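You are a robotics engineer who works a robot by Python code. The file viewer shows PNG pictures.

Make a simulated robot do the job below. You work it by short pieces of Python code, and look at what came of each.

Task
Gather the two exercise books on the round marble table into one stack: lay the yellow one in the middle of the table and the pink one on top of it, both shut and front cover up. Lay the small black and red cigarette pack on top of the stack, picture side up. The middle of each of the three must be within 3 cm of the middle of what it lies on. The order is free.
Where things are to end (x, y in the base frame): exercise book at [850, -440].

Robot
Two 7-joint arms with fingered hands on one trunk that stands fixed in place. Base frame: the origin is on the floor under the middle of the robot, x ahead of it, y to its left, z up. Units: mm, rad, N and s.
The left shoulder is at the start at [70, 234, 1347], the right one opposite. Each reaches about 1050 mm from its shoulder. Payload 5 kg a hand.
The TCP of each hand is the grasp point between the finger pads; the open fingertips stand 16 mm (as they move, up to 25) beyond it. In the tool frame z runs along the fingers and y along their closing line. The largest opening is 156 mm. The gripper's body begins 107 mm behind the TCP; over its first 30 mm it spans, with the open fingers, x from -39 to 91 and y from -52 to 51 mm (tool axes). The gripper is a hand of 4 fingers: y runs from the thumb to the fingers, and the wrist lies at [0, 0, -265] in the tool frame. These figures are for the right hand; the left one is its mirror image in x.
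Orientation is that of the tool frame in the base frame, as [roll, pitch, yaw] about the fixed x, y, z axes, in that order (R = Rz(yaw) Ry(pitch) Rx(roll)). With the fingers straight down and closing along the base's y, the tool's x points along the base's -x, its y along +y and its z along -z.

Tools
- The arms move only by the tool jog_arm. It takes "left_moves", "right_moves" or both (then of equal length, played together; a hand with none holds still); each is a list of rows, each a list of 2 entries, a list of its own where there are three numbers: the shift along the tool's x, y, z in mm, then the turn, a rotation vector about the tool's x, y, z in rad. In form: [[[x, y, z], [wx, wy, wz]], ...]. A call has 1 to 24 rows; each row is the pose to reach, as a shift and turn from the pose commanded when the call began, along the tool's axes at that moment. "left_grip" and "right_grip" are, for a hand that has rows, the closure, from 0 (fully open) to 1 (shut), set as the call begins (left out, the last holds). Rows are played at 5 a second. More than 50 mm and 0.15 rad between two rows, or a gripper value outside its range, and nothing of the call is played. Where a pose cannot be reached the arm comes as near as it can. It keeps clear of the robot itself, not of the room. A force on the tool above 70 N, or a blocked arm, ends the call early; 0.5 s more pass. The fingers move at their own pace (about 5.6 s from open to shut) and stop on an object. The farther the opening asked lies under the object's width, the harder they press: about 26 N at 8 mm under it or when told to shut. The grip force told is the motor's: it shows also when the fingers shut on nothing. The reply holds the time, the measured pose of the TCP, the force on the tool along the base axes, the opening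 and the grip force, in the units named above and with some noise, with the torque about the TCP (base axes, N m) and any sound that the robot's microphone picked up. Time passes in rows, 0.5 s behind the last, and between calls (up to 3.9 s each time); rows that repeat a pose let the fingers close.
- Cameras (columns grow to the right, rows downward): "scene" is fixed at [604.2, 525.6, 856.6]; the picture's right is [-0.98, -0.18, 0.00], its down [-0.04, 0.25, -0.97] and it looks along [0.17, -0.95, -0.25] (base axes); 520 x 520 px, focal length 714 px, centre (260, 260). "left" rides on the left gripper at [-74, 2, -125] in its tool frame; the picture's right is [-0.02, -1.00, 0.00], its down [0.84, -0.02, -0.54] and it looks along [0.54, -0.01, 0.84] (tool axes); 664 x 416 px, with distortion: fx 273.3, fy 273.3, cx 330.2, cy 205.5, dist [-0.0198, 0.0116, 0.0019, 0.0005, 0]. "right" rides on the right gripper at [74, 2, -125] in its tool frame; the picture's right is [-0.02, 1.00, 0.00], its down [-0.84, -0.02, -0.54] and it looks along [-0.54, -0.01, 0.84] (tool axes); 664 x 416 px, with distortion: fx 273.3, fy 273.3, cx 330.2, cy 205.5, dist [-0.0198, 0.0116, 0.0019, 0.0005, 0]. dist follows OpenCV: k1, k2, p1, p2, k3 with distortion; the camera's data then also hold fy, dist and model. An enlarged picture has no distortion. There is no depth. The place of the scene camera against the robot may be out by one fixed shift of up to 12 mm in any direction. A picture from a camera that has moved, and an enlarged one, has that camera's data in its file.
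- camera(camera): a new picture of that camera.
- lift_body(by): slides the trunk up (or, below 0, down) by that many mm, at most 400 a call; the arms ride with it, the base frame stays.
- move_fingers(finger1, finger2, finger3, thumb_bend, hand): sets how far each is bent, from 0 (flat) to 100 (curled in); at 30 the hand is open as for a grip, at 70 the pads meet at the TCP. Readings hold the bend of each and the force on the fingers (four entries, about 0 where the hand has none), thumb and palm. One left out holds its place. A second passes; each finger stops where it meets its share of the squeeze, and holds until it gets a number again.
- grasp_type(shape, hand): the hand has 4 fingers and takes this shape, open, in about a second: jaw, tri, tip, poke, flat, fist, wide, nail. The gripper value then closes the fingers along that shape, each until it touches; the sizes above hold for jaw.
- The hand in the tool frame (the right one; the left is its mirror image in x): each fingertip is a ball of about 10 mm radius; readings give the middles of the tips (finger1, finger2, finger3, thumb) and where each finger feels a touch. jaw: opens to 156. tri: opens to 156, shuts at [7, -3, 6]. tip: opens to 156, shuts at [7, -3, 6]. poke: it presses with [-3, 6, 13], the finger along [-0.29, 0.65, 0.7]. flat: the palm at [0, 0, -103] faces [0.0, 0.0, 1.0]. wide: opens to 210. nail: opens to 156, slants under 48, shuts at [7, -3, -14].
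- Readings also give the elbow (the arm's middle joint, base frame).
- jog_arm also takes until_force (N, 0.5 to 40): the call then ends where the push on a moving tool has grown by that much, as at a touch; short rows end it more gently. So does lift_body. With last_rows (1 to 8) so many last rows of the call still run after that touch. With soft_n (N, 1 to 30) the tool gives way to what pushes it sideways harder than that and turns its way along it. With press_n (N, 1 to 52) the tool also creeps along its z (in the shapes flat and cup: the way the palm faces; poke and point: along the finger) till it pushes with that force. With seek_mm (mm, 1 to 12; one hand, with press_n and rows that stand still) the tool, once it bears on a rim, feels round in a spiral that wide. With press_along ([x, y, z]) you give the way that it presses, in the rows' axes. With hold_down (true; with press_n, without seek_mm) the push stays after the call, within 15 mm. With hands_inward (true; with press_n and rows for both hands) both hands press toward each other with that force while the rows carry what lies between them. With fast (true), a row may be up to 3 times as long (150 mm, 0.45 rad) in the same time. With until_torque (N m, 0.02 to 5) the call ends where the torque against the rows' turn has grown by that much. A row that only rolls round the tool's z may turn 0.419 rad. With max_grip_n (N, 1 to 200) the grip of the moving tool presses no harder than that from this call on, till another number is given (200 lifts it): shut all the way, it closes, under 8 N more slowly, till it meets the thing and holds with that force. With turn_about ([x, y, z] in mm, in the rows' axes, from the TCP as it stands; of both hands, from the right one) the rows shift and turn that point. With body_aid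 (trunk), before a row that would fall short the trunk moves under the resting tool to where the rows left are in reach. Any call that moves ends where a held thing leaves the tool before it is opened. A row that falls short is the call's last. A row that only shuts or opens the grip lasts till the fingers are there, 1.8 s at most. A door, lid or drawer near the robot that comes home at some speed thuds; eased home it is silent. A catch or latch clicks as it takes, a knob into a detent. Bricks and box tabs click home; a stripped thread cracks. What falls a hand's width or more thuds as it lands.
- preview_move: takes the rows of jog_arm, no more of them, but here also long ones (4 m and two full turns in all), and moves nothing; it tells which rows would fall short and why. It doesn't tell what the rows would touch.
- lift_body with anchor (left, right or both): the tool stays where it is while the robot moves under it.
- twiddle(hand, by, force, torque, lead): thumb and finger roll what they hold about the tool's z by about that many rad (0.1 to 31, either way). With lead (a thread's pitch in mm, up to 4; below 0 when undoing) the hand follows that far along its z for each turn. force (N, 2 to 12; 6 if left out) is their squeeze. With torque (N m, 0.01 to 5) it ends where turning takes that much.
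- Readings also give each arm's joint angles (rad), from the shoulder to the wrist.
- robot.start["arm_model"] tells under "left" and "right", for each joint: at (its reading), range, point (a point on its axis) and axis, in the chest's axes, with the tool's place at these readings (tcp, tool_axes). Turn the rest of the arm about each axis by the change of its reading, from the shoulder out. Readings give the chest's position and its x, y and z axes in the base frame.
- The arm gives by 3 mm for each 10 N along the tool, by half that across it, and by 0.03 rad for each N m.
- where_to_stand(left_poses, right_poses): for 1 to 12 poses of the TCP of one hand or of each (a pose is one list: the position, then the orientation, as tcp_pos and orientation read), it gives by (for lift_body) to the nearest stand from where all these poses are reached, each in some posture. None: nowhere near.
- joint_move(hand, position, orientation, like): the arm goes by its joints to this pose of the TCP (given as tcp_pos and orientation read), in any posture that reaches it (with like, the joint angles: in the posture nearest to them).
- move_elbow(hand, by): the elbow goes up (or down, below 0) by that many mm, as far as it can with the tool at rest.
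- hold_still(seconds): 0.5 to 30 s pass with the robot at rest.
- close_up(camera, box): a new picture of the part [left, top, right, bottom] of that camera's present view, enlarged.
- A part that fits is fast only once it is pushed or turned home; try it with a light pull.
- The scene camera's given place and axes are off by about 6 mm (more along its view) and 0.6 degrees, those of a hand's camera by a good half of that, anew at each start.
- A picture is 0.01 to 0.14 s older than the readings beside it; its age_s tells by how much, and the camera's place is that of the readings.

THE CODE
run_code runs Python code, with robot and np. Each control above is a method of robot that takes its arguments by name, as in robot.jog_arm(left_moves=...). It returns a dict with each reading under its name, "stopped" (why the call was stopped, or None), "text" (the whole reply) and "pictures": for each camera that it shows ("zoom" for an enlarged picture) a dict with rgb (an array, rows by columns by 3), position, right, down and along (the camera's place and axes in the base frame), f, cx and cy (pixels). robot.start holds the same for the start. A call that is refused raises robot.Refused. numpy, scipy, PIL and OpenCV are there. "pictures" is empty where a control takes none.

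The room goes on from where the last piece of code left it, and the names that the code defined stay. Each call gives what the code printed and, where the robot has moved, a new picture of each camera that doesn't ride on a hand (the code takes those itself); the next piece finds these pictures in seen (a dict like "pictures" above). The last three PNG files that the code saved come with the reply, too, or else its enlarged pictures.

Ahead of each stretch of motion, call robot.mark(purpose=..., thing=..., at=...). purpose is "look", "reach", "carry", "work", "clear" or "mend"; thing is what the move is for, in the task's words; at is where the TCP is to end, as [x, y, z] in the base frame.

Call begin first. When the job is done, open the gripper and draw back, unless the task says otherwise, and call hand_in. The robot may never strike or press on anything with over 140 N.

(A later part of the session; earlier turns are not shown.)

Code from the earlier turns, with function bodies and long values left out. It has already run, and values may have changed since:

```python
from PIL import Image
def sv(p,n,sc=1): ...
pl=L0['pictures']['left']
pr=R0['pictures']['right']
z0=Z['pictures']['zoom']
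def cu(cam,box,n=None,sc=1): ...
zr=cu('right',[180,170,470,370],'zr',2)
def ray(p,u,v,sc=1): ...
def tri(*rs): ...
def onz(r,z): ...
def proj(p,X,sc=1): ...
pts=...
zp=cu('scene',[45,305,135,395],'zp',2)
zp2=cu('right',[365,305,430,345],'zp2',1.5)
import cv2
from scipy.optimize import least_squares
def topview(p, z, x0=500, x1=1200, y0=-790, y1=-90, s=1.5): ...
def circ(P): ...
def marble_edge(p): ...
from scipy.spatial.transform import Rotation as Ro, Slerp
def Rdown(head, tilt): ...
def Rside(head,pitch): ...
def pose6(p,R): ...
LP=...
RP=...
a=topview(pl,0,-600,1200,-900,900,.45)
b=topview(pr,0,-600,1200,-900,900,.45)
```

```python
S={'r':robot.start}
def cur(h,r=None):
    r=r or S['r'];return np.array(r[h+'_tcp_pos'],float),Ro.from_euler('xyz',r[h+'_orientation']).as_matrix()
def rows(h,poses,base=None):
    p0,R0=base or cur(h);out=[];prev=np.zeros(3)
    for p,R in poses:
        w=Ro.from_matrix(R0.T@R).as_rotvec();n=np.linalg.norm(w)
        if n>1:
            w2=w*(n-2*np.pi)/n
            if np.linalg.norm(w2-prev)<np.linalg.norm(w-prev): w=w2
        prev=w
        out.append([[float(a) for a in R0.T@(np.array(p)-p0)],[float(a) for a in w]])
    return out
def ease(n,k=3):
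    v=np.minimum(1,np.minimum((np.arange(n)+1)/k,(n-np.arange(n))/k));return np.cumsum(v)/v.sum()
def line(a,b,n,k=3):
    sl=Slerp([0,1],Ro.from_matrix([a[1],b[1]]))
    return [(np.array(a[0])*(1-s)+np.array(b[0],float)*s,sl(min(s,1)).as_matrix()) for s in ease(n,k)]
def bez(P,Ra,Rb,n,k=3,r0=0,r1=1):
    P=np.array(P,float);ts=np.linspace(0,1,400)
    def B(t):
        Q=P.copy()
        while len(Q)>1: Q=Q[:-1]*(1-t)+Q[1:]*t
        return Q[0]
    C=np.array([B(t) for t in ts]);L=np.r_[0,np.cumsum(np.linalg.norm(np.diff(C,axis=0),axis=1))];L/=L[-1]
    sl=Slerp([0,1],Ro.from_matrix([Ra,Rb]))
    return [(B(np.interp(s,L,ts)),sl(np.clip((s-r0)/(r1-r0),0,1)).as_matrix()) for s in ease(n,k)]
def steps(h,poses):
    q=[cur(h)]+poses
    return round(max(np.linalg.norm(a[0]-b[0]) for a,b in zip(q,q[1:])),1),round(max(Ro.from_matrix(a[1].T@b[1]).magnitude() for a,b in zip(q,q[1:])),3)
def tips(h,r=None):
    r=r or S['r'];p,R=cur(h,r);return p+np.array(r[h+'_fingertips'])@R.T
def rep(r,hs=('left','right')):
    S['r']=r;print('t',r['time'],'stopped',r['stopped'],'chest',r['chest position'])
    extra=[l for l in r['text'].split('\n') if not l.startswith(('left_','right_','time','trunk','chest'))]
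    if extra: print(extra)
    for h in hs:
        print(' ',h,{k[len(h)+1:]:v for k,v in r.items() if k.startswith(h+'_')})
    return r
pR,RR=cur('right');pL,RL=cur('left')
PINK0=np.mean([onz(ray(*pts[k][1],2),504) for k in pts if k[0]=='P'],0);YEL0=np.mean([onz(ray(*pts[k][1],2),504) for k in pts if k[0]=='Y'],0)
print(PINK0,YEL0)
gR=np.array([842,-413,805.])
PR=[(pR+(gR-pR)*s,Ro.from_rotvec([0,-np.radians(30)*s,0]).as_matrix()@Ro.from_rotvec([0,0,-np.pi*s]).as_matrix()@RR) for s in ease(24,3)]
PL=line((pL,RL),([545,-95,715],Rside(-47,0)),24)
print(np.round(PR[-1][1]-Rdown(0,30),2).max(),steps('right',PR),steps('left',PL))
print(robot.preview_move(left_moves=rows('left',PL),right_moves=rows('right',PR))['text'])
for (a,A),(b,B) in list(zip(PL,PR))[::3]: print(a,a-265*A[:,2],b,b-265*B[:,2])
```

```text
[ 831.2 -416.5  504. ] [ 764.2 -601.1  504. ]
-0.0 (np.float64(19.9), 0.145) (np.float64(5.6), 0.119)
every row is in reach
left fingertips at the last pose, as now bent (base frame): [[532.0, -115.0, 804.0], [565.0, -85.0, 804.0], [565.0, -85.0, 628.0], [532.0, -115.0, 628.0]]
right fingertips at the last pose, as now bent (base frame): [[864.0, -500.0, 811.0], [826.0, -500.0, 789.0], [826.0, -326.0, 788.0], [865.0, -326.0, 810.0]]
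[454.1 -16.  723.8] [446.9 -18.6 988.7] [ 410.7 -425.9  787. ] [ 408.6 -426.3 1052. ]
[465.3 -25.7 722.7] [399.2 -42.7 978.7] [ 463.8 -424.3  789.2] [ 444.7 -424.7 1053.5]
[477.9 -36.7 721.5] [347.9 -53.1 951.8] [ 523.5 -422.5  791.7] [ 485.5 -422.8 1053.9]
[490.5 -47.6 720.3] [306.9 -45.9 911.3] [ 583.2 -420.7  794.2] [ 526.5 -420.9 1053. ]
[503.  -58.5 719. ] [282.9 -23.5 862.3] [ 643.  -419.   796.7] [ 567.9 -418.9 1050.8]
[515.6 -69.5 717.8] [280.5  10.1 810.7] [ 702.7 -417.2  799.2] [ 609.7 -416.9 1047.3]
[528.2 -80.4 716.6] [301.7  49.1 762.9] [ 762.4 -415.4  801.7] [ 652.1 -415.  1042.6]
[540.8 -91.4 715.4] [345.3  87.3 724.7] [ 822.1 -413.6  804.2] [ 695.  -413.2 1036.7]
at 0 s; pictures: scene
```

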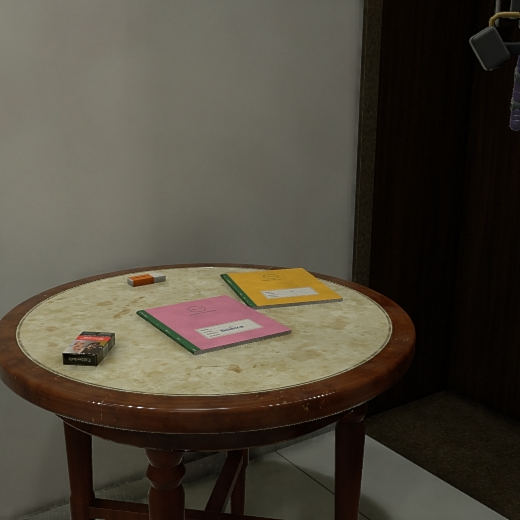

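```python
def jog(left=None,right=None,**kw):
    a={}
    if left is not None: a['left_moves']=rows('left',left)
    if right is not None: a['right_moves']=rows('right',right)
    r=robot.jog_arm(**a,**kw)
    return rep(r,[h for h,v in(('left',left),('right',right)) if v is not None])
PL=line((pL,RL),([525,-78,740],Rside(-47,45)),24)
robot.mark(purpose='reach',thing='pink exercise book',at=[842,-413,605])
r=jog(PL,PR,left_grip=0.68,right_grip=0.5)
cA=robot.camera(camera='right')['pictures']['right'];sv(cA,'cA',1.6)
```

```text
t 5.3 stopped None chest [1.3, -0.6, 1346.4]
["left joints allow a turn about the tool's z of: [5.236, -2.793]", "right joints allow a turn about the tool's z of: [2.094, -4.887]"]
  left {'tcp_pos': [524.0, -79.8, 739.9], 'orientation': [2.353, -0.002, 0.751], 'ft_force': [0.0, -0.1, 0.0], 'torque': [0.01, 0.0, 0.0], 'width': 50.3, 'grip_force': 0.1, 'shape': 'jaw', 'bend': [57.0, 57.0, 57.0, 57.0], 'finger forces': [0.1, 0.0, 0.1, 0.1, 0.0, 0.1], 'fingertips': [[-22.3, 34.5, 6.2], [21.7, 33.2, 6.0], [22.0, -34.9, 5.4], [-22.7, -34.7, 6.9]], 'joint angles': [0.342, 0.597, -1.351, 1.721, -0.037, -0.555, 0.728], 'elbow': [179.9, 406.1, 1060.8]}
  right {'tcp_pos': [842.5, -413.0, 805.6], 'orientation': [3.139, -0.519, -0.006], 'ft_force': [-0.6, -0.5, 0.4], 'torque': [0.03, -0.01, 0.0], 'width': 77.0, 'grip_force': 0.1, 'shape': 'jaw', 'bend': [50.0, 50.0, 50.0, 50.0], 'finger forces': [0.0, 0.0, 0.1, 0.0, 0.0, 0.0], 'fingertips': [[22.2, 48.5, 6.1], [-21.4, 47.9, 6.3], [-22.1, -48.6, 6.1], [22.0, -48.1, 6.0]], 'joint angles': [0.824, -0.124, 0.707, 0.792, -0.353, -0.979, 1.112], 'elbow': [344.3, -212.1, 1126.1]}
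at 5 s; pictures: scene, cA.png
```

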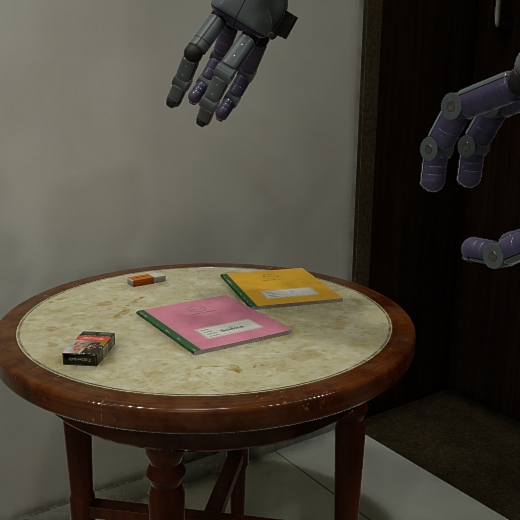

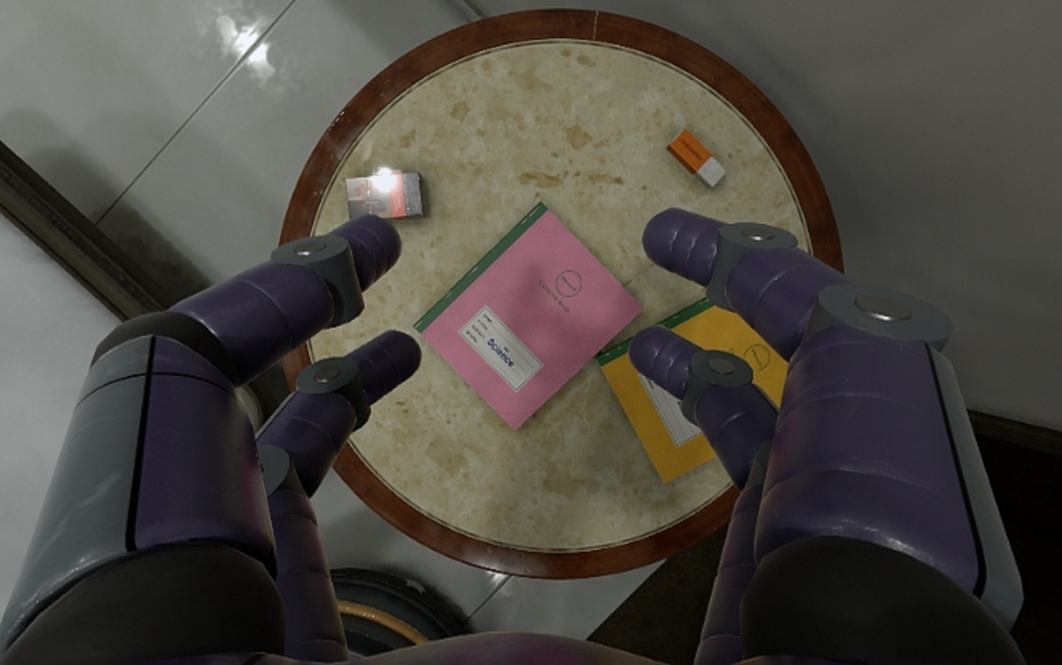

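```python
zA=cu('right',[200,60,520,320],'zA',2)
print({k:v for k,v in zA.items() if k!='rgb'},zA['rgb'].shape)
p,R=cur('right')
for nm,(u,v),xp in[('dip',(310,245),33),('dip2',(744,233),33),('pip',(882,306),35),('tip',(371,244),22),('dipfar',(325,373),-11)]:
    o,d=ray(cA,u,v,1.6);o=R.T@(o-p);d=R.T@d;print(nm,o+d*(xp-o[0])/d[0])
zf=cu('scene',[150,0,300,150],'zf',2)
```

```text
{'position': array([ 845.3, -414.6,  949.9]), 'right': array([-0., -1., -0.]), 'down': array([-1. ,  0. ,  0.1]), 'along': array([-0.1,  0. , -1. ]), 'f': 432.6, 'cx': 284.4, 'cy': 233.1, 'age_s': 0.016} (415, 664, 3)
dip [ 33.  -54.7 -19.8]
dip2 [ 33.   55.7 -17.7]
pip [ 35.   62.3 -58.4]
tip [ 22.  -49.9   7.7]
dipfar [-11.  -64.3 -16.4]
at 5 s; pictures: zA.png, zf.png
```

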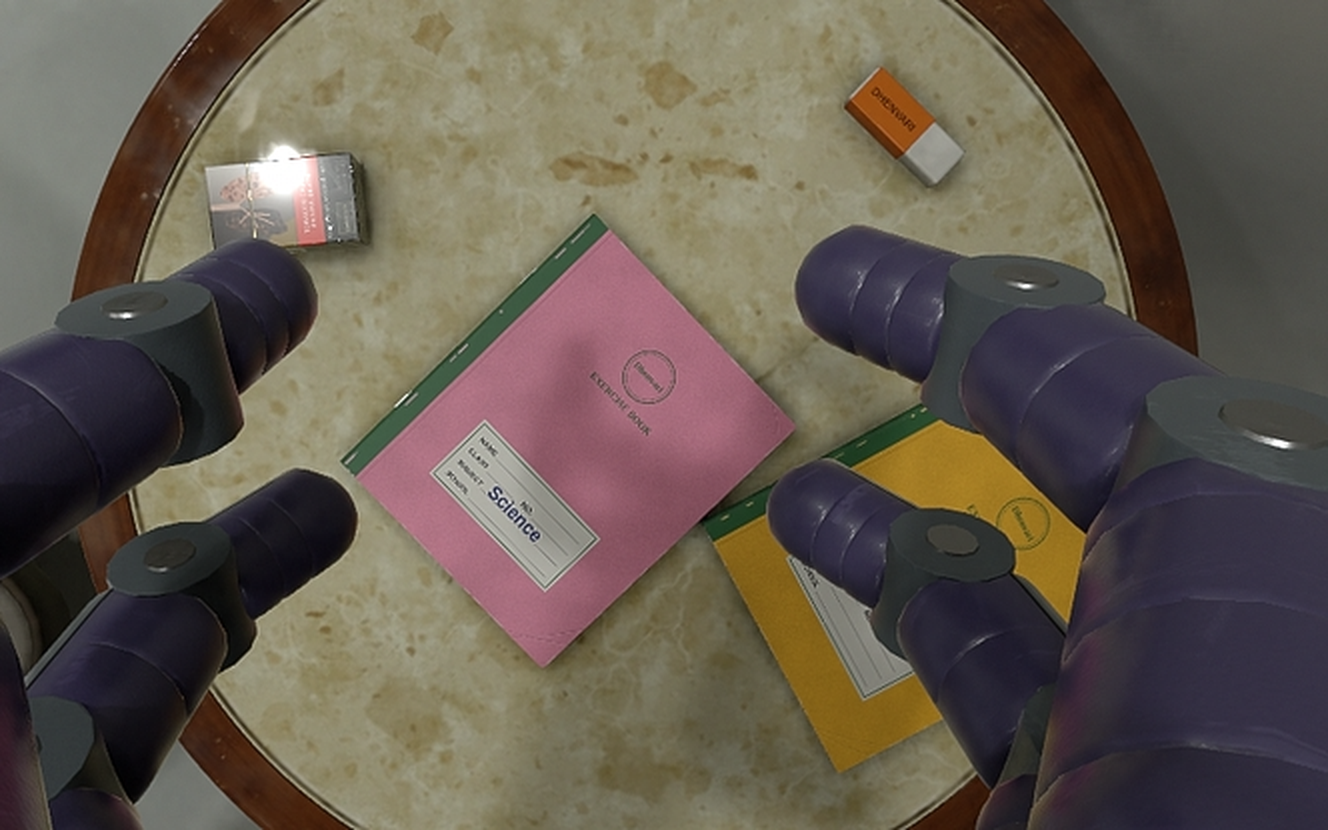

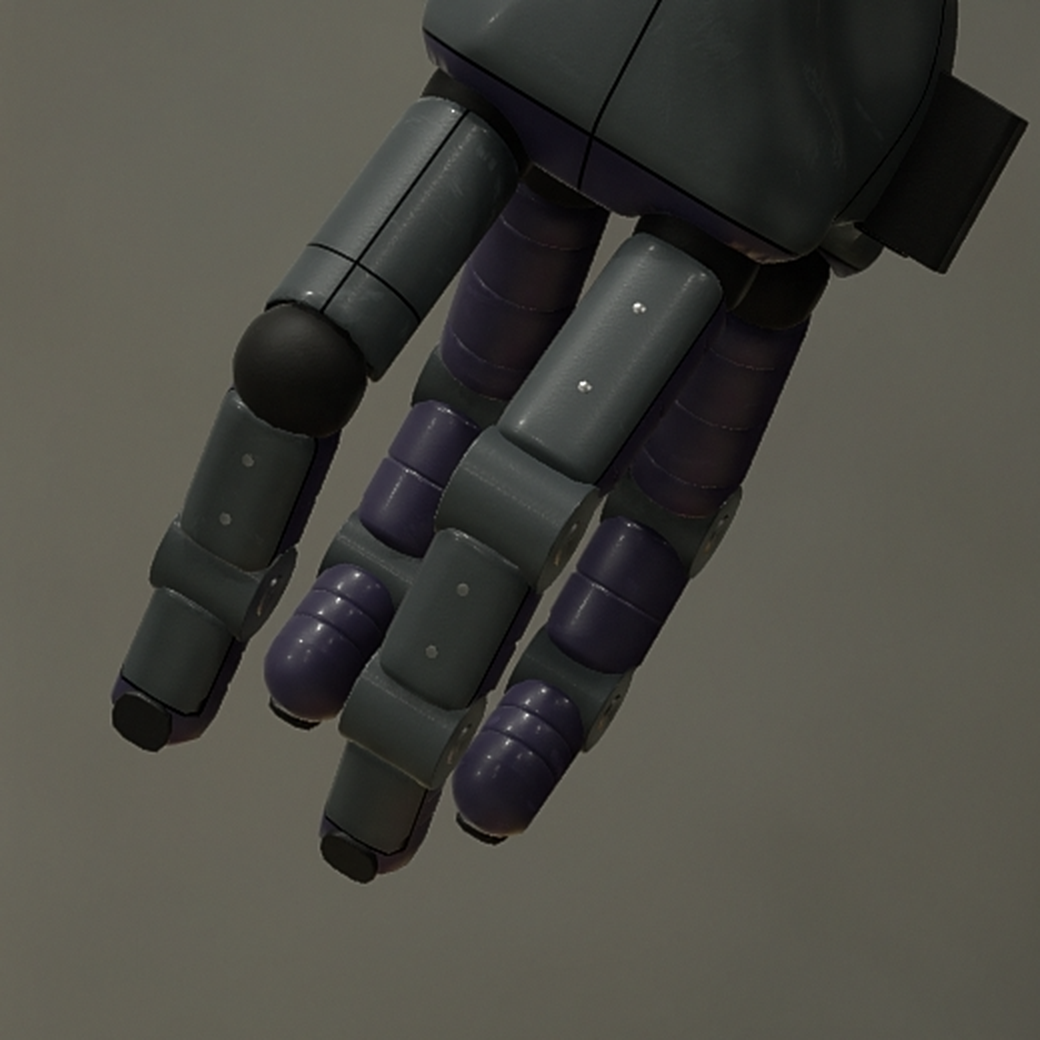

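```python
for k,uv in {'P_br':(544,667),'P_tr':(795,426),'P_tl':(594,213),'P_bl':(342,462),'Y_br':(839,773),'Y_bl':(703,523)}.items():
    print(k,*tri(ray(*pts[k][1],2),ray(zA,*uv,2)),onz(ray(zA,*uv,2),504))
for k,uv,b in[('k1',(352,153),(zp2,245,471)),('k2',(360,242),(zp2,246,314)),('k4',(205,166),(zp2,696,447))]:
    print(k,*tri(ray(*b,1.5),ray(zA,*uv,2)))
for z in (495,500):
    print('marble',circ(np.array([onz(ray(cA,u,v,1.6),z) for u,v in[(560,39),(318,215),(350,450),(555,552),(700,512),(808,230),(740,110),(400,92)]])))
    print('outer',circ(np.array([onz(ray(cA,u,v,1.6),z-8) for u,v in[(560,8),(279,245),(555,579),(842,245),(400,535)]])))
zf=cu('scene',[400,160,520,280],'zf',2)
zl=cu('left',[180,100,480,300],'zl',2)
```

```text
P_br [ 714.9 -396.8  503.7] [3.1, 3.1] [ 714.9 -393.6  504. ]
P_tr [ 837.5 -529.7  503.4] [3.4, 3.4] [ 837.6 -526.   504. ]
P_tl [ 948.  -429.7  504.9] [4.3, 4.3] [ 948.2 -425.4  504. ]
P_bl [ 825.1 -295.3  503.1] [3.4, 3.4] [ 825. -292.  504.]
Y_br [ 654.5 -550.4  504.3] [3.3, 3.3] [ 654.9 -547.   504. ]
Y_bl [ 788.5 -481.6  503.7] [3.5, 3.5] [ 788.7 -478.   504. ]
k1 [ 977.5 -310.1  516.9] [3.2, 3.2]
k2 [ 934.2 -312.8  517.3] [3.6, 3.6]
k4 [ 973.2 -237.3  516.9] [3.2, 3.2]
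marble (array([ 845. , -440.6,  268.6]), np.float64(1.2826538890759025))
outer (array([ 845. , -441.4,  303.5]), np.float64(0.3872923527034118))
marble (array([ 845. , -440.3,  265.6]), np.float64(1.268514344676106))
outer (array([ 845. , -441.1,  300.2]), np.float64(0.387758992602528))
at 5 s; pictures: zf.png, zl.png
```

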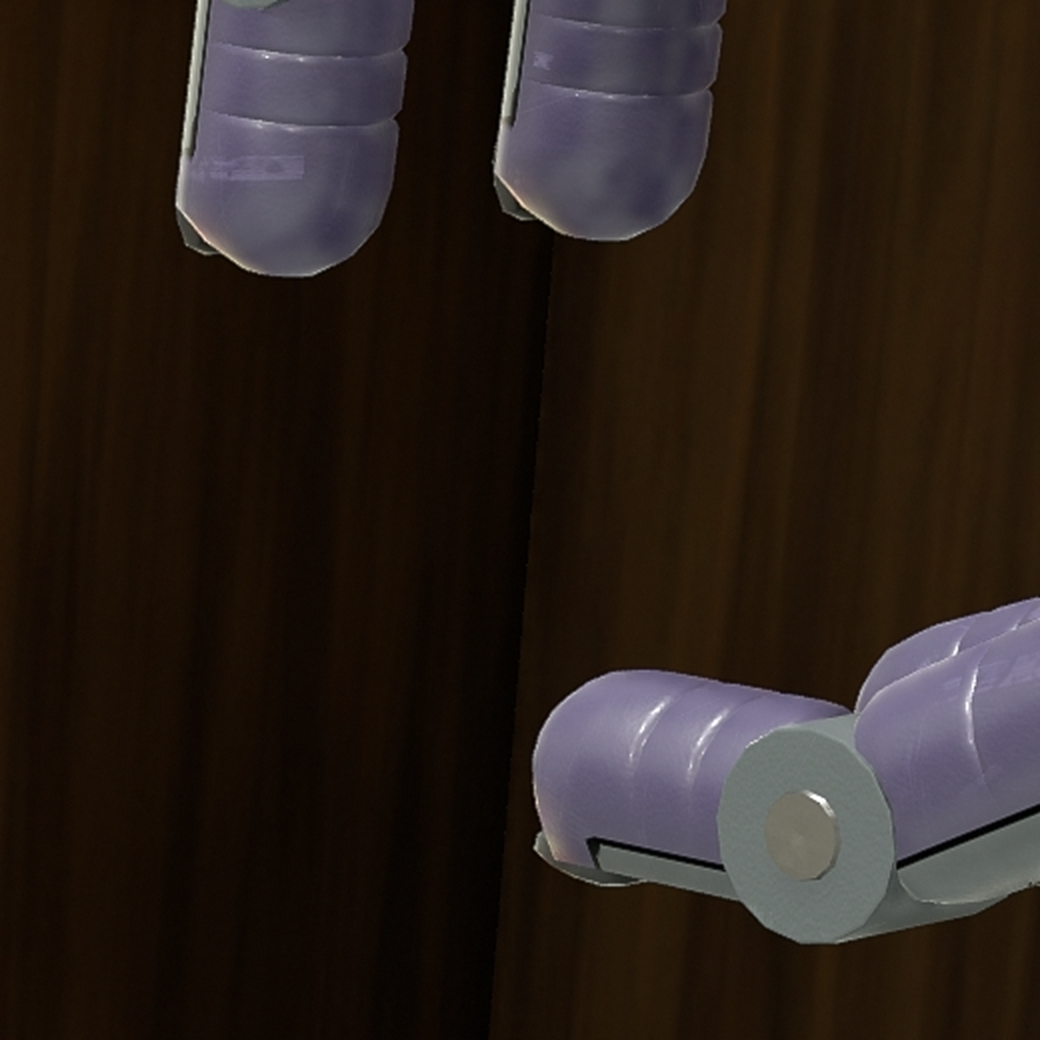

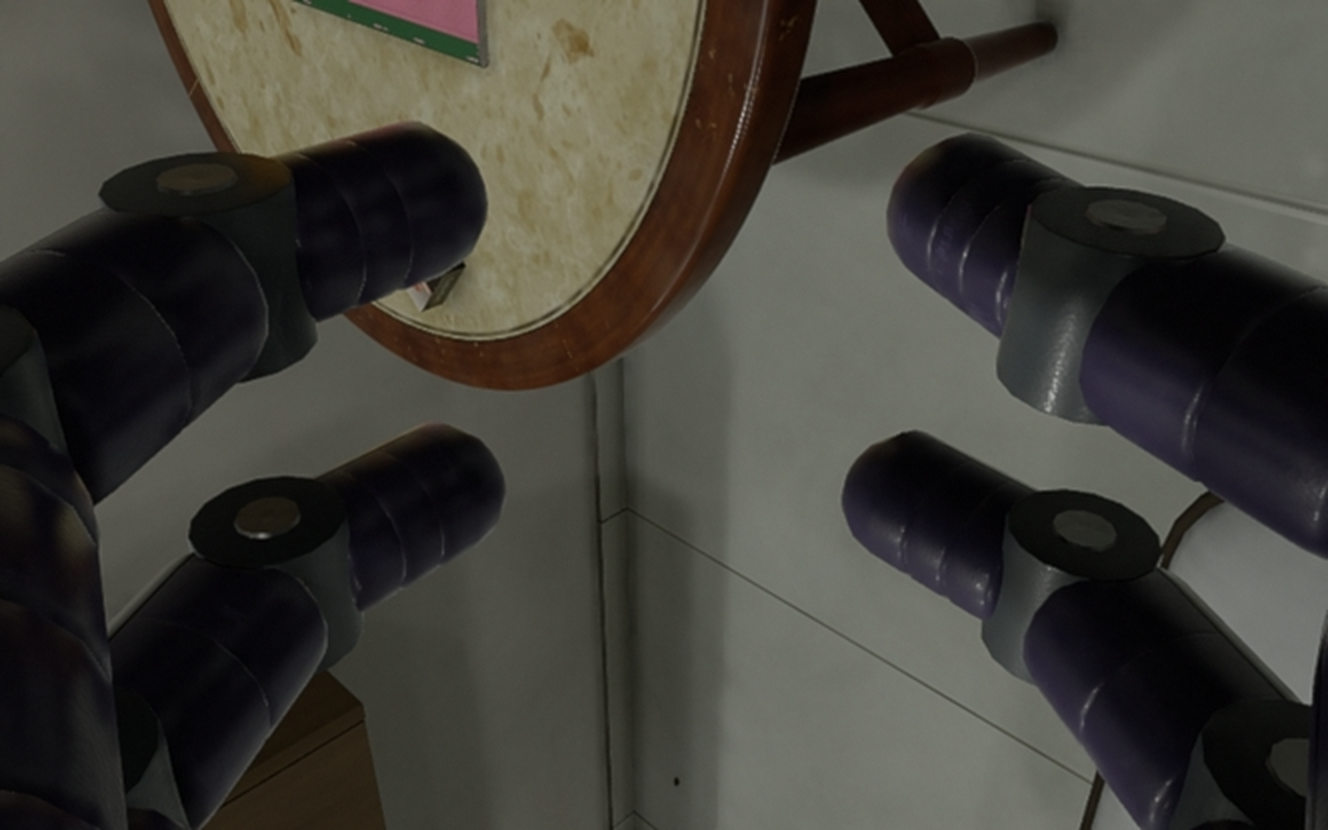

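```python
r=rep(robot.lift_body(by=-400,anchor='both'))
```

```text
t 11.6 stopped None chest [0.5, -0.3, 948.2]
  left {'tcp_pos': [523.9, -80.0, 742.3], 'orientation': [2.353, -0.002, 0.751], 'ft_force': [0.2, -0.1, -0.9], 'torque': [0.0, 0.01, 0.02], 'width': 50.3, 'grip_force': 0.1, 'shape': 'jaw', 'bend': [57.0, 57.0, 57.0, 57.0], 'finger forces': [0.0, 0.0, 0.0, 0.0, 0.0, 0.0], 'fingertips': [[-22.3, 34.5, 6.2], [21.7, 33.2, 6.0], [22.0, -34.9, 5.4], [-22.7, -34.7, 6.9]], 'joint angles': [0.836, 0.728, -1.127, 2.45, 0.649, -1.293, 0.689], 'elbow': [292.5, 444.7, 771.1]}
  right {'tcp_pos': [842.7, -413.7, 806.0], 'orientation': [3.14, -0.52, -0.002], 'ft_force': [0.1, -0.3, -0.9], 'torque': [-0.02, -0.01, 0.02], 'width': 77.0, 'grip_force': 0.1, 'shape': 'jaw', 'bend': [50.0, 50.0, 50.0, 50.0], 'finger forces': [0.0, 0.1, 0.0, 0.0, 0.0, 0.1], 'fingertips': [[22.2, 48.5, 6.1], [-21.4, 47.9, 6.3], [-22.1, -48.6, 6.1], [22.0, -48.1, 6.0]], 'joint angles': [1.206, -0.208, 0.616, 1.161, -0.525, -1.656, 1.117], 'elbow': [403.4, -180.3, 852.5]}
at 12 s; pictures: scene
```

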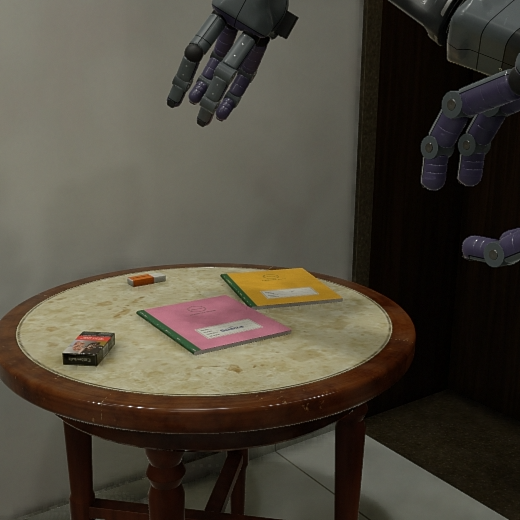

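```python
cL=robot.camera(camera='left')['pictures']['left']
def svg(p,n,sc=1,g=.7):
    q=dict(p);q['rgb']=(255*(p['rgb']/255.)**g).astype('u1');sv(q,n,sc)
svg(cL,'cL',2)
cB=robot.camera(camera='right')['pictures']['right'];svg(cB,'cB',2)
svg(pr,'pr',2)
```

```text
at 12 s; pictures: cL.png, cB.png, pr.png
```

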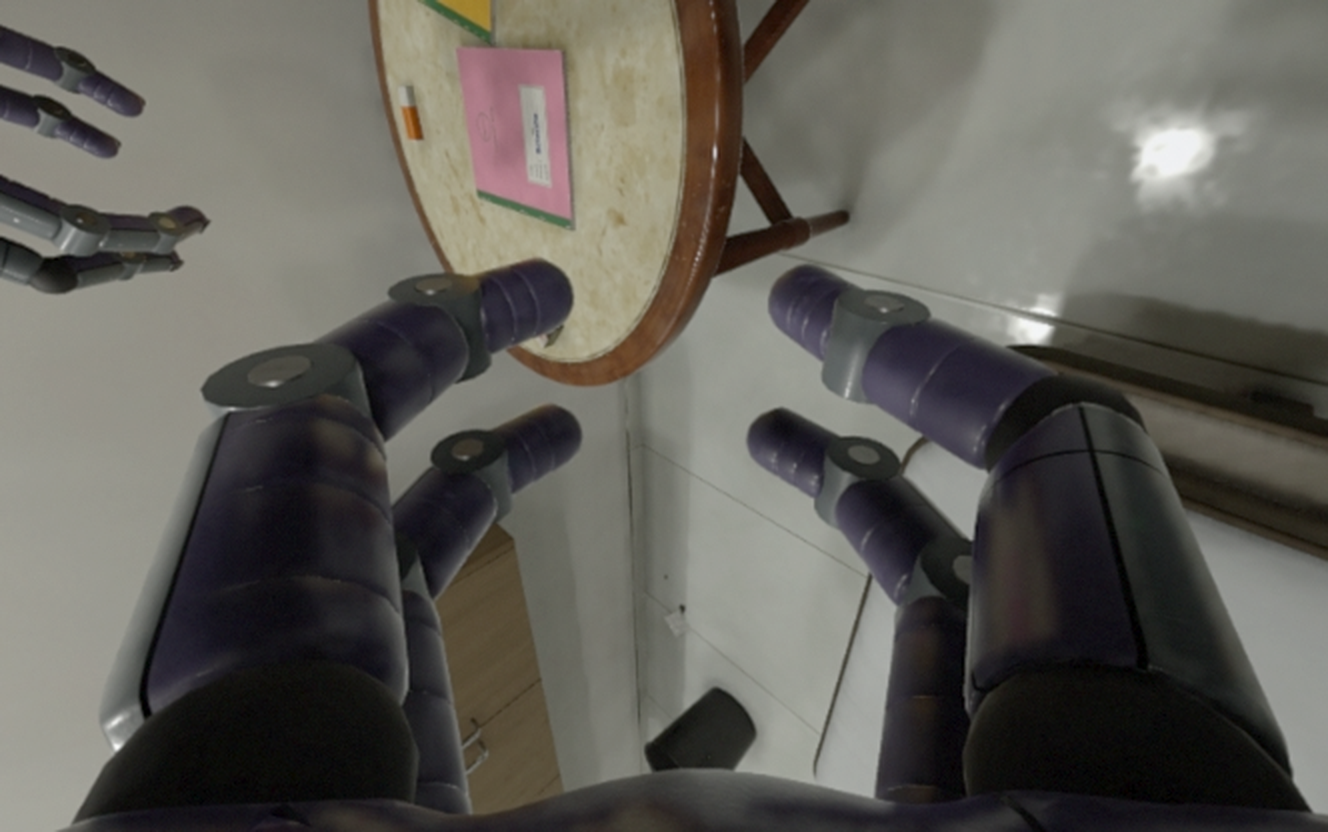

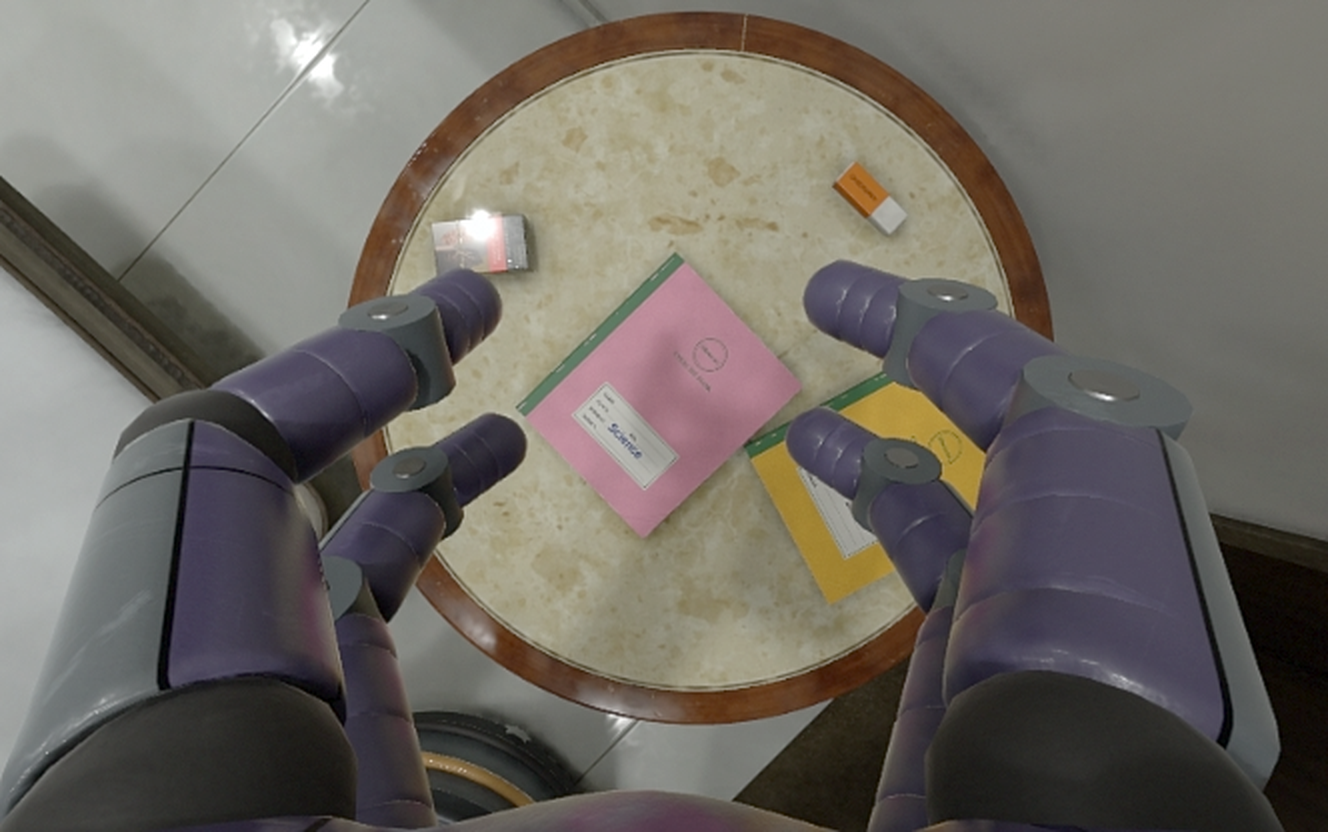

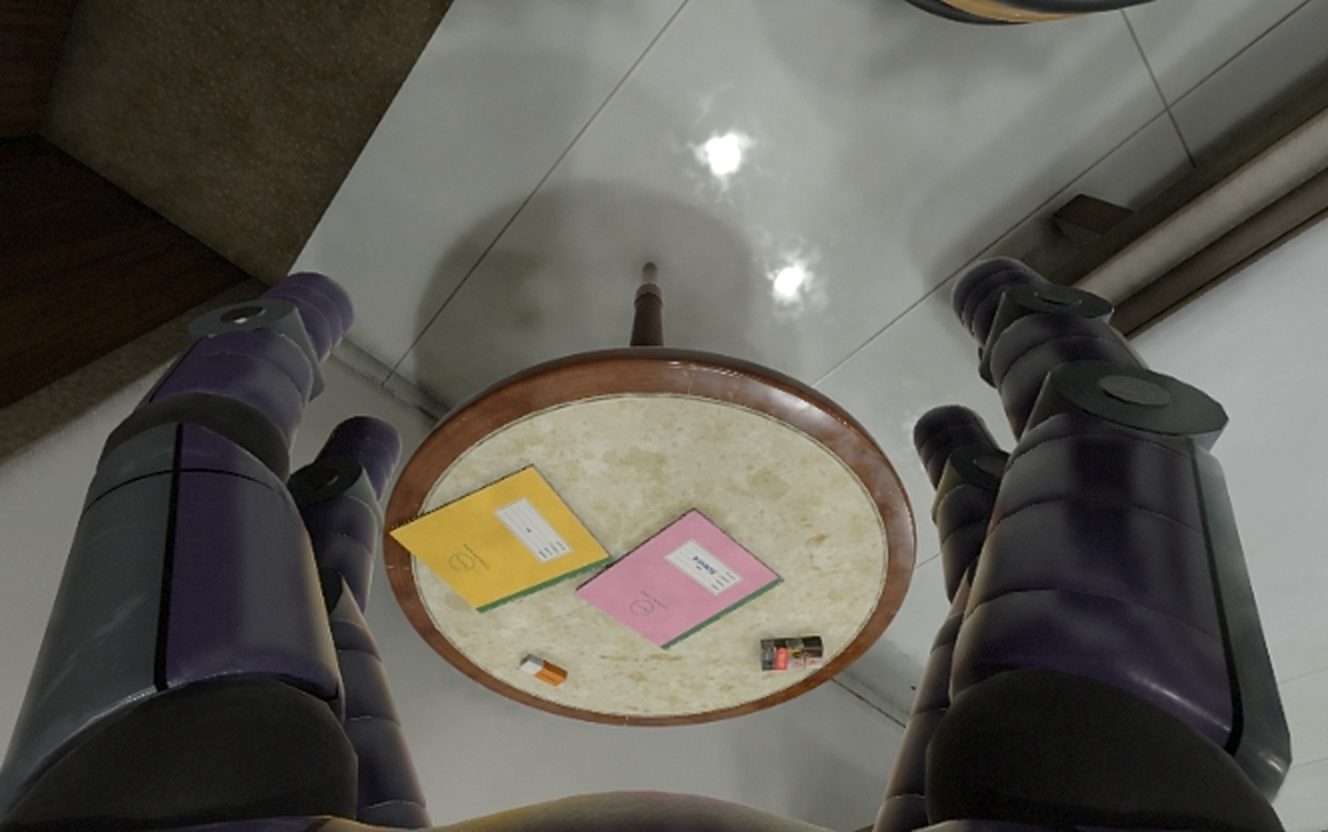

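```python
for z in (300,350,400,450):
    a=[onz(ray(cL,u,v,2),z) for u,v in[(817,770),(870,580)]];b=[onz(ray(cB,u,v,2),z) for u,v in[(0,268),(130,410)]]
    c=[onz(ray(cL,u,v,2),z) for u,v in[(1190,506),(1328,558)]];d=[onz(ray(pr,u,v,2),z) for u,v in[(1135,335),(1328,207)]]
    print(z,'far x-y',[round(q[0]-q[1]) for q in a+b],'near x+y',[round(q[0]+q[1]) for q in c+d])
p,R=cur('left')
for nm,(u,v),(u2,v2) in[('dip',(432,285),(464,449)),('tip',(538,294),(554,432))]:
    best=None
    for xp in np.arange(-40,-15,.5):
        o,d=ray(cL,u,v,2);o=R.T@(o-p);d=R.T@d;A=o+d*(xp-o[0])/d[0]
        o,d=ray(cL,u2,v2,2);o=R.T@(o-p);d=R.T@d;B=o+d*(xp+44-o[0])/d[0]
        e=np.linalg.norm((A-B)[1:])
        if best is None or e<best[0]: best=(e,A,B)
    print(nm,best)
o,d=ray(cL,278,369,2);o=R.T@(o-p);d=R.T@d;print('pip',o+d*(-36-o[0])/d[0])
```

```text
300 far x-y [688, 694, 620, 588] near x+y [757, 758, 782, 771]
350 far x-y [668, 673, 670, 639] near x+y [718, 719, 711, 700]
400 far x-y [648, 653, 719, 691] near x+y [679, 680, 639, 629]
450 far x-y [628, 632, 768, 743] near x+y [640, 641, 568, 559]
dip (np.float64(0.5745467828944579), array([-31.5,  49.6, -12. ]), array([ 12.5,  50.2, -12.1]))
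tip (np.float64(0.6091019464592465), array([-21. ,  32.2,  11. ]), array([23. , 31.6, 11. ]))
pip [-36.   54.1 -58.1]
at 12 s; pictures: none, as the robot has not moved
```

```python
r=rep(robot.move_elbow(hand='right',by=-65),['right'])
r=rep(robot.lift_body(by=-200))
cC=robot.camera(camera='right')['pictures']['right'];svg(cC,'cC',2)
```

```text
t 13.3 stopped None chest [1.0, -1.6, 945.6]
  right {'tcp_pos': [841.6, -411.7, 804.5], 'orientation': [3.138, -0.518, -0.002], 'ft_force': [0.9, 1.1, -0.8], 'torque': [-0.02, 0.01, -0.02], 'width': 77.0, 'grip_force': 0.1, 'shape': 'jaw', 'bend': [50.0, 50.0, 50.0, 50.0], 'finger forces': [0.0, 0.0, 0.1, 0.0, 0.0, 0.1], 'fingertips': [[22.2, 48.5, 6.1], [-21.4, 47.9, 6.3], [-22.1, -48.6, 6.1], [22.0, -48.1, 6.0]], 'joint angles': [0.997, 0.19, 0.033, 1.278, 0.152, -1.765, 1.482], 'elbow': [376.4, -299.9, 786.3]}
t 16.2 stopped None chest [0.2, 0.2, 747.1]
  left {'tcp_pos': [525.2, -79.4, 542.0], 'orientation': [2.353, -0.002, 0.751], 'ft_force': [-0.2, 0.7, -0.1], 'torque': [-0.01, -0.02, 0.0], 'width': 50.3, 'grip_force': 0.1, 'shape': 'jaw', 'bend': [57.0, 57.0, 57.0, 57.0], 'finger forces': [0.1, 0.0, 0.0, 0.0, 0.0, 0.0], 'fingertips': [[-22.3, 34.5, 6.2], [21.7, 33.2, 6.0], [22.0, -34.9, 5.4], [-22.7, -34.7, 6.9]], 'joint angles': [0.838, 0.726, -1.122, 2.45, 0.656, -1.297, 0.688], 'elbow': [290.1, 442.2, 568.0]}
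  right {'tcp_pos': [841.7, -413.4, 604.2], 'orientation': [3.14, -0.518, -0.002], 'ft_force': [-0.6, 0.0, 0.2], 'torque': [0.03, 0.0, -0.01], 'width': 77.0, 'grip_force': 0.0, 'shape': 'jaw', 'bend': [50.0, 50.0, 50.0, 50.0], 'finger forces': [0.0, 0.0, 0.1, 0.0, 0.1, 0.0], 'fingertips': [[22.2, 48.5, 6.1], [-21.4, 47.9, 6.3], [-22.1, -48.6, 6.1], [22.0, -48.1, 6.0]], 'joint angles': [0.997, 0.192, 0.033, 1.276, 0.155, -1.765, 1.482], 'elbow': [374.6, -297.8, 588.3]}
at 16 s; pictures: scene, cC.png
```

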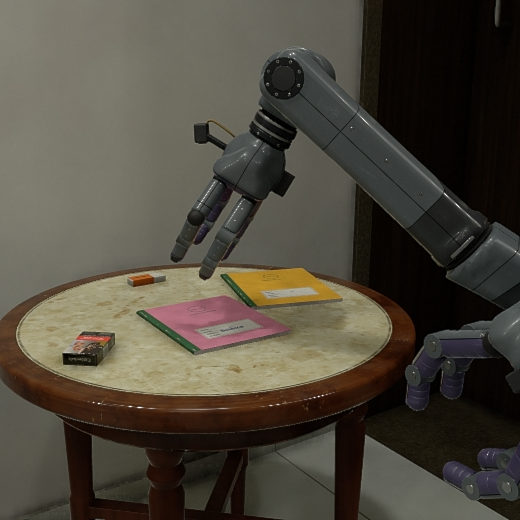

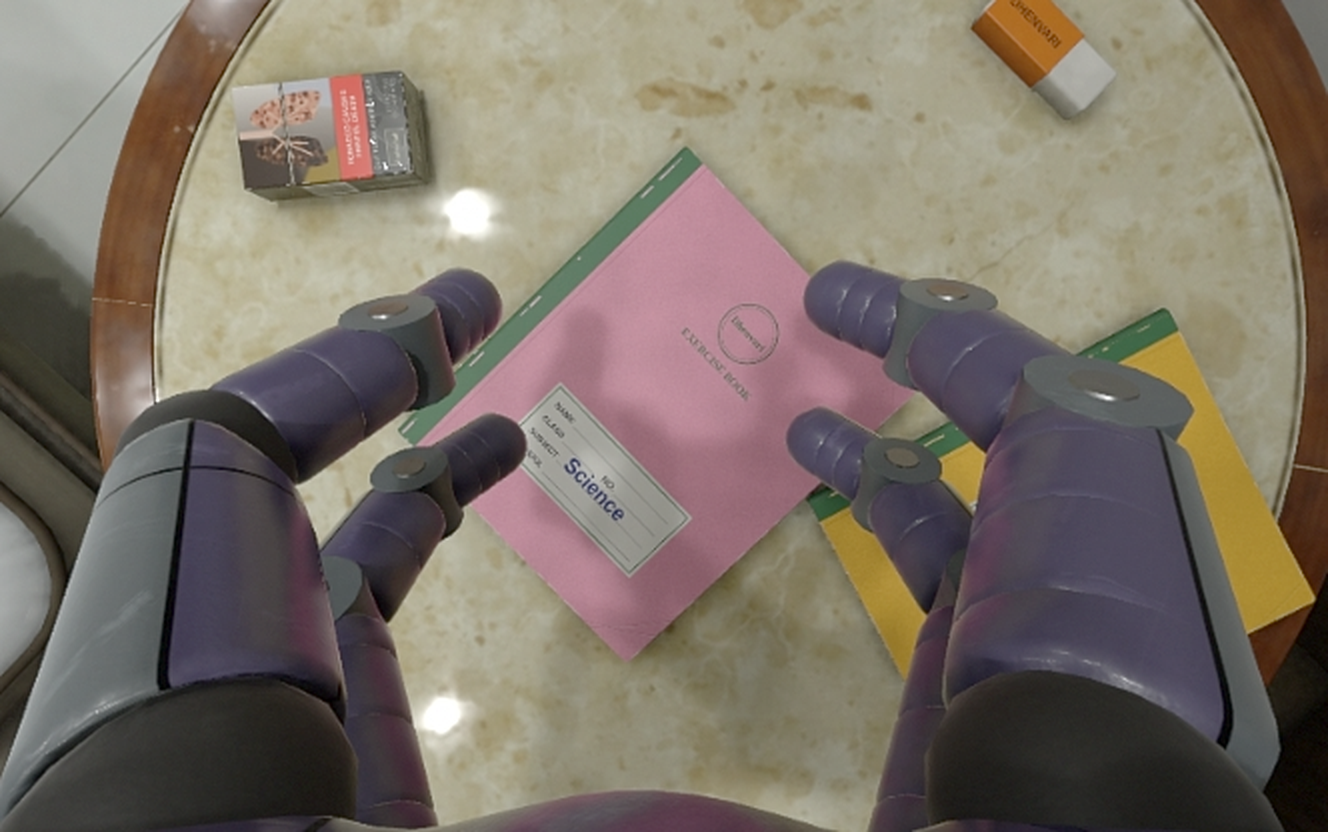

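```python
for k,uv,uvA in[('P_br',(628,662),(544,667)),('P_tl',(686,147),(594,213)),('P_bl',(399,431),(342,462)),('k1',(401,70),(352,153)),('k2',(413,171),(360,242)),('k4',(233,86),(205,166))]:
    print(k,*tri(ray(cC,*uv,2),ray(zA,*uvA,2)),onz(ray(cC,*uv,2),504 if k[0]=='P' else 516))
print('k3',onz(ray(cC,245,189,2),516),'Ytl',onz(ray(cC,1166,308,2),504),'Ytr',onz(ray(cC,1315,600,2),504),'Ybl',onz(ray(cC,808,500,2),504))
robot.mark(purpose='reach',thing='pink exercise book',at=[864,-428,530])
p,R=cur('right');RD=Rdown(0,30)
r=jog(right=bez([p,[864,-428,570],[864,-428,540]],R,RD,6,2))
r=jog(right=line(cur('right'),([864,-428,524],RD),8,1),until_force=2.5)
print(tips('right'))
```

```text
P_br [ 713.2 -393.5  498. ] [0.2, 0.2] [ 716.3 -394.2  504. ]
P_tl [ 948.4 -425.6  503.3] [0.1, 0.1] [ 948.1 -425.6  504. ]
P_bl [ 825.1 -290.8  499.8] [0.3, 0.3] [ 825.7 -292.9  504. ]
k1 [ 977.8 -306.9  516.9] [0.1, 0.1] [ 978.4 -306.6  516. ]
k2 [ 935.  -310.   518.1] [1.1, 1.1] [ 936.6 -309.9  516. ]
k4 [ 975.1 -232.7  513.3] [0.6, 0.6] [ 974.1 -235.1  516. ]
k3 [ 931.5 -237.5  516. ] Ytl [ 873.4 -636.9  504. ] Ytr [ 740.8 -705.7  504. ] Ybl [ 790.4 -477.7  504. ]
t 17.6 stopped None chest [0.1, 0.2, 747.1]
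["right joints allow a turn about the tool's z of: [1.92, -4.887]"]
  right {'tcp_pos': [864.7, -428.0, 540.5], 'orientation': [-3.141, -0.526, -0.001], 'ft_force': [-0.2, 1.0, -0.2], 'torque': [-0.04, -0.03, -0.01], 'width': 77.0, 'grip_force': 0.1, 'shape': 'jaw', 'bend': [50.0, 50.0, 50.0, 50.0], 'finger forces': [0.0, 0.0, 0.0, 0.1, 0.0, 0.1], 'fingertips': [[22.2, 48.5, 6.1], [-21.4, 47.9, 6.3], [-22.1, -48.6, 6.1], [22.0, -48.1, 6.0]], 'joint angles': [0.951, 0.201, 0.044, 1.18, 0.164, -1.618, 1.456], 'elbow': [366.7, -304.8, 571.9]}
t 19.4 stopped stopped in row 6 (right hand): the force on the tool changed by as much as was asked; the commanded pose now lies on the row's line, as far along as the tool got chest [-0.1, 0.3, 747.1]
["right joints allow a turn about the tool's z of: [1.92, -4.887]", "stopped in row 6 (right hand): the force on the tool changed by as much as was asked; the commanded pose now lies on the row's line, as far along as the tool got"]
  right {'tcp_pos': [864.0, -427.2, 531.9], 'orientation': [3.14, -0.526, -0.001], 'ft_force': [0.0, -0.1, 1.9], 'torque': [-0.09, 0.02, -0.03], 'width': 77.3, 'grip_force': 0.0, 'shape': 'jaw', 'bend': [50.0, 50.0, 50.0, 50.0], 'finger forces': [0.0, 1.4, 0.0, 0.1, 0.1, 0.1], 'fingertips': [[22.2, 48.5, 6.1], [-22.0, 48.3, 6.9], [-22.1, -48.6, 6.1], [22.0, -48.1, 6.0]], 'touch': [None, [-28.0, 49.5, 17.9], None, None], 'joint angles': [0.937, 0.199, 0.045, 1.182, 0.161, -1.607, 1.456], 'elbow': [365.2, -304.3, 568.4]}
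[[ 886.2 -475.7  537.8]
 [ 848.4 -475.5  515. ]
 [ 848.  -378.6  515.5]
 [ 886.1 -379.1  537.7]]
at 19 s; pictures: scene
```

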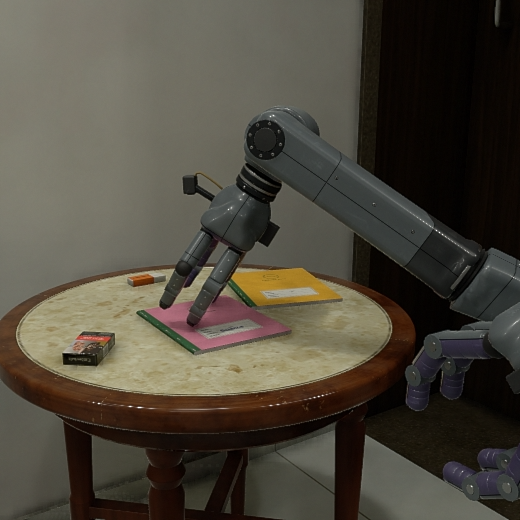

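```python
U=np.array([-0.677,0.736,0]);N=np.array([0.736,0.677,0]);TC=np.array([845,-441,498.5])
p0,R=cur('right');goal=p0+232*U
robot.mark(purpose='work',thing='pink exercise book',at=[float(a) for a in goal])
def down(h): return [float(a) for a in cur(h)[1].T@np.array([0,0,-1.])]
r=jog(right=[(p0+d*U,RD) for d in(0,0,0,4,12,24,36,46,52)],press_n=6,press_along=down('right'))
print(tips('right'))
cD=robot.camera(camera='right')['pictures']['right'];svg(cD,'cD',2)
```

```text
t 21.6 stopped None chest [-0.6, -0.3, 746.5]
["right joints allow a turn about the tool's z of: [1.92, -5.061]"]
  right {'tcp_pos': [829.3, -390.1, 532.3], 'orientation': [3.139, -0.53, 0.005], 'ft_force': [1.7, -2.4, 6.3], 'torque': [0.08, 0.05, 0.0], 'width': 77.4, 'grip_force': 0.0, 'shape': 'jaw', 'bend': [50.0, 50.0, 50.0, 50.0], 'finger forces': [0.0, 1.8, 4.5, 0.1, 0.0, 0.1], 'fingertips': [[22.2, 48.5, 6.1], [-22.0, 48.6, 5.6], [-22.1, -48.6, 6.1], [22.0, -48.1, 6.0]], 'touch': [None, [-28.4, 50.4, 17.8], [-28.1, -50.8, 17.2], None], 'joint angles': [0.82, 0.143, 0.054, 1.395, 0.124, -1.693, 1.489], 'elbow': [347.7, -284.6, 532.1]}
[[ 851.7 -438.5  538.4]
 [ 813.3 -438.8  516.5]
 [ 813.1 -341.6  515.8]
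 [ 851.1 -341.9  538.1]]
at 22 s; pictures: scene, cD.png
```

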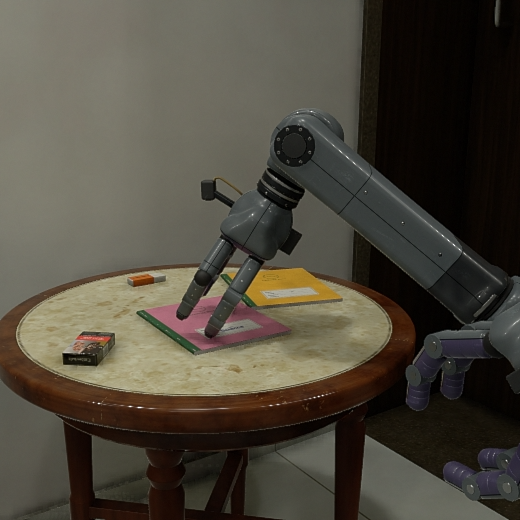

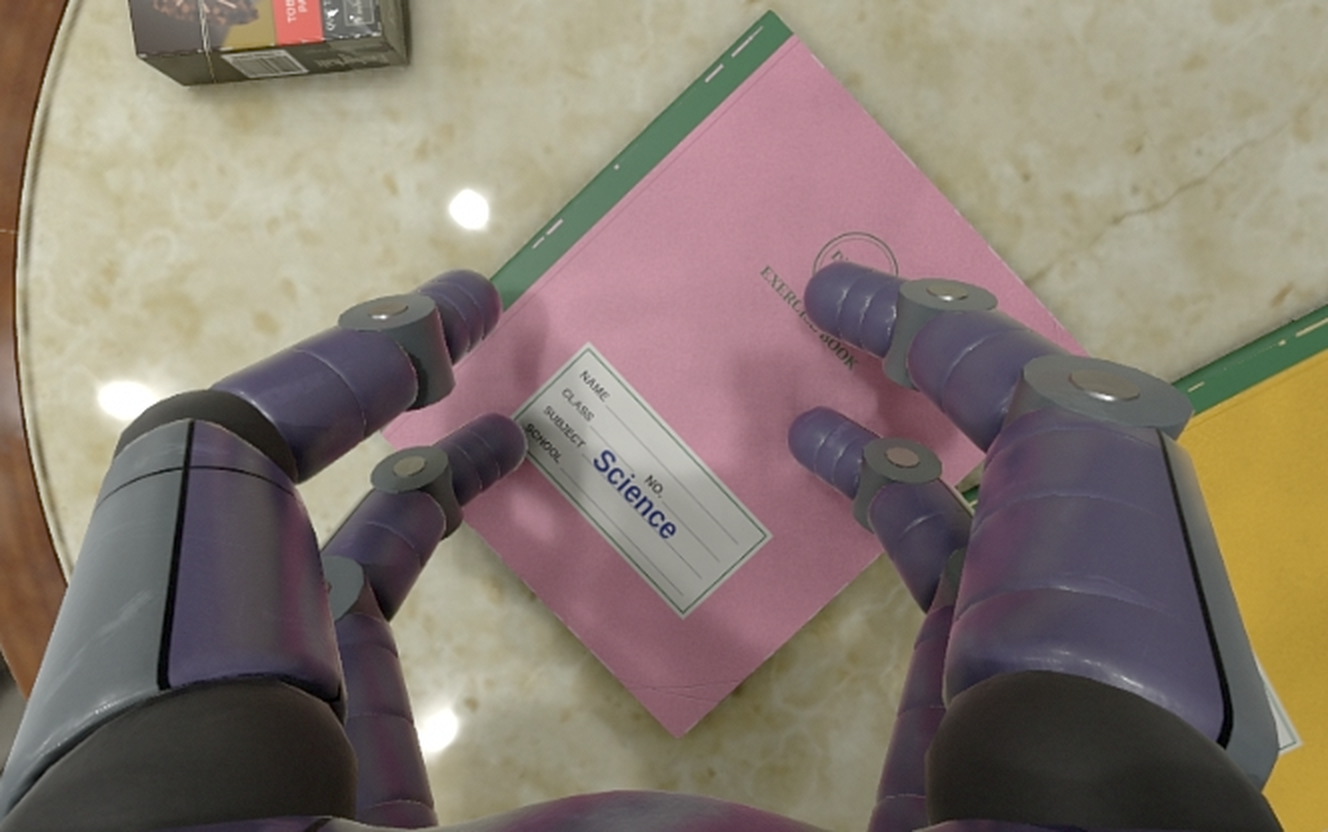

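```python
robot.mark(purpose='mend',thing='pink exercise book',at=[844,-428,541])
p,R=cur('right');RF=Rdown(0,62)
P=bez([p,p+[0,0,25],[844,-428,562],[844,-428,556]],R,RF,7,2);print(steps('right',P))
r=jog(right=P)
r=rep(robot.grasp_type(shape='flat',hand='right'),['right'])
print(tips('right'))
zf=cu('scene',[150,220,290,360],'zf',2)
```

```text
(np.float64(9.1), 0.092)
t 23.4 stopped None chest [-0.2, -0.4, 746.5]
["right joints allow a turn about the tool's z of: [1.571, -5.585]"]
  right {'tcp_pos': [844.5, -426.0, 552.4], 'orientation': [-3.13, -1.075, -0.011], 'ft_force': [0.8, -0.2, 0.1], 'torque': [0.0, -0.02, -0.03], 'width': 77.6, 'grip_force': 0.1, 'shape': 'jaw', 'bend': [50.0, 50.0, 50.0, 50.0], 'finger forces': [0.0, 0.0, 0.0, 0.0, 0.0, 0.0], 'fingertips': [[22.2, 48.5, 6.1], [-22.0, 48.6, 5.6], [-21.4, -49.0, 7.3], [22.0, -48.1, 6.0]], 'joint angles': [0.527, 0.091, 0.213, 1.689, 0.204, -1.173, 1.36], 'elbow': [274.9, -269.8, 461.9]}
t 24.3 stopped None chest [-0.2, -0.4, 746.5]
  right {'tcp_pos': [844.6, -426.2, 552.2], 'orientation': [-3.13, -1.075, -0.01], 'ft_force': [0.1, 0.1, 0.2], 'torque': [-0.01, -0.02, 0.01], 'width': 0.0, 'grip_force': 0.1, 'shape': 'flat', 'bend': [52.0, 62.0, 62.0, 72.0], 'finger forces': [0.1, 0.0, 0.1, 0.0, 0.0, 0.1], 'fingertips': [[21.6, 35.4, 20.3], [-22.1, 14.3, 18.2], [-21.2, -15.8, 18.9], [21.6, 23.7, 4.3]], 'joint angles': [0.529, 0.091, 0.213, 1.689, 0.202, -1.173, 1.36], 'elbow': [272.5, -273.5, 461.2]}
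[[ 872.7 -461.6  561.3]
 [ 850.1 -440.3  524. ]
 [ 851.1 -410.2  524.6]
 [ 858.7 -450.   569. ]]
at 24 s; pictures: scene, zf.png
```

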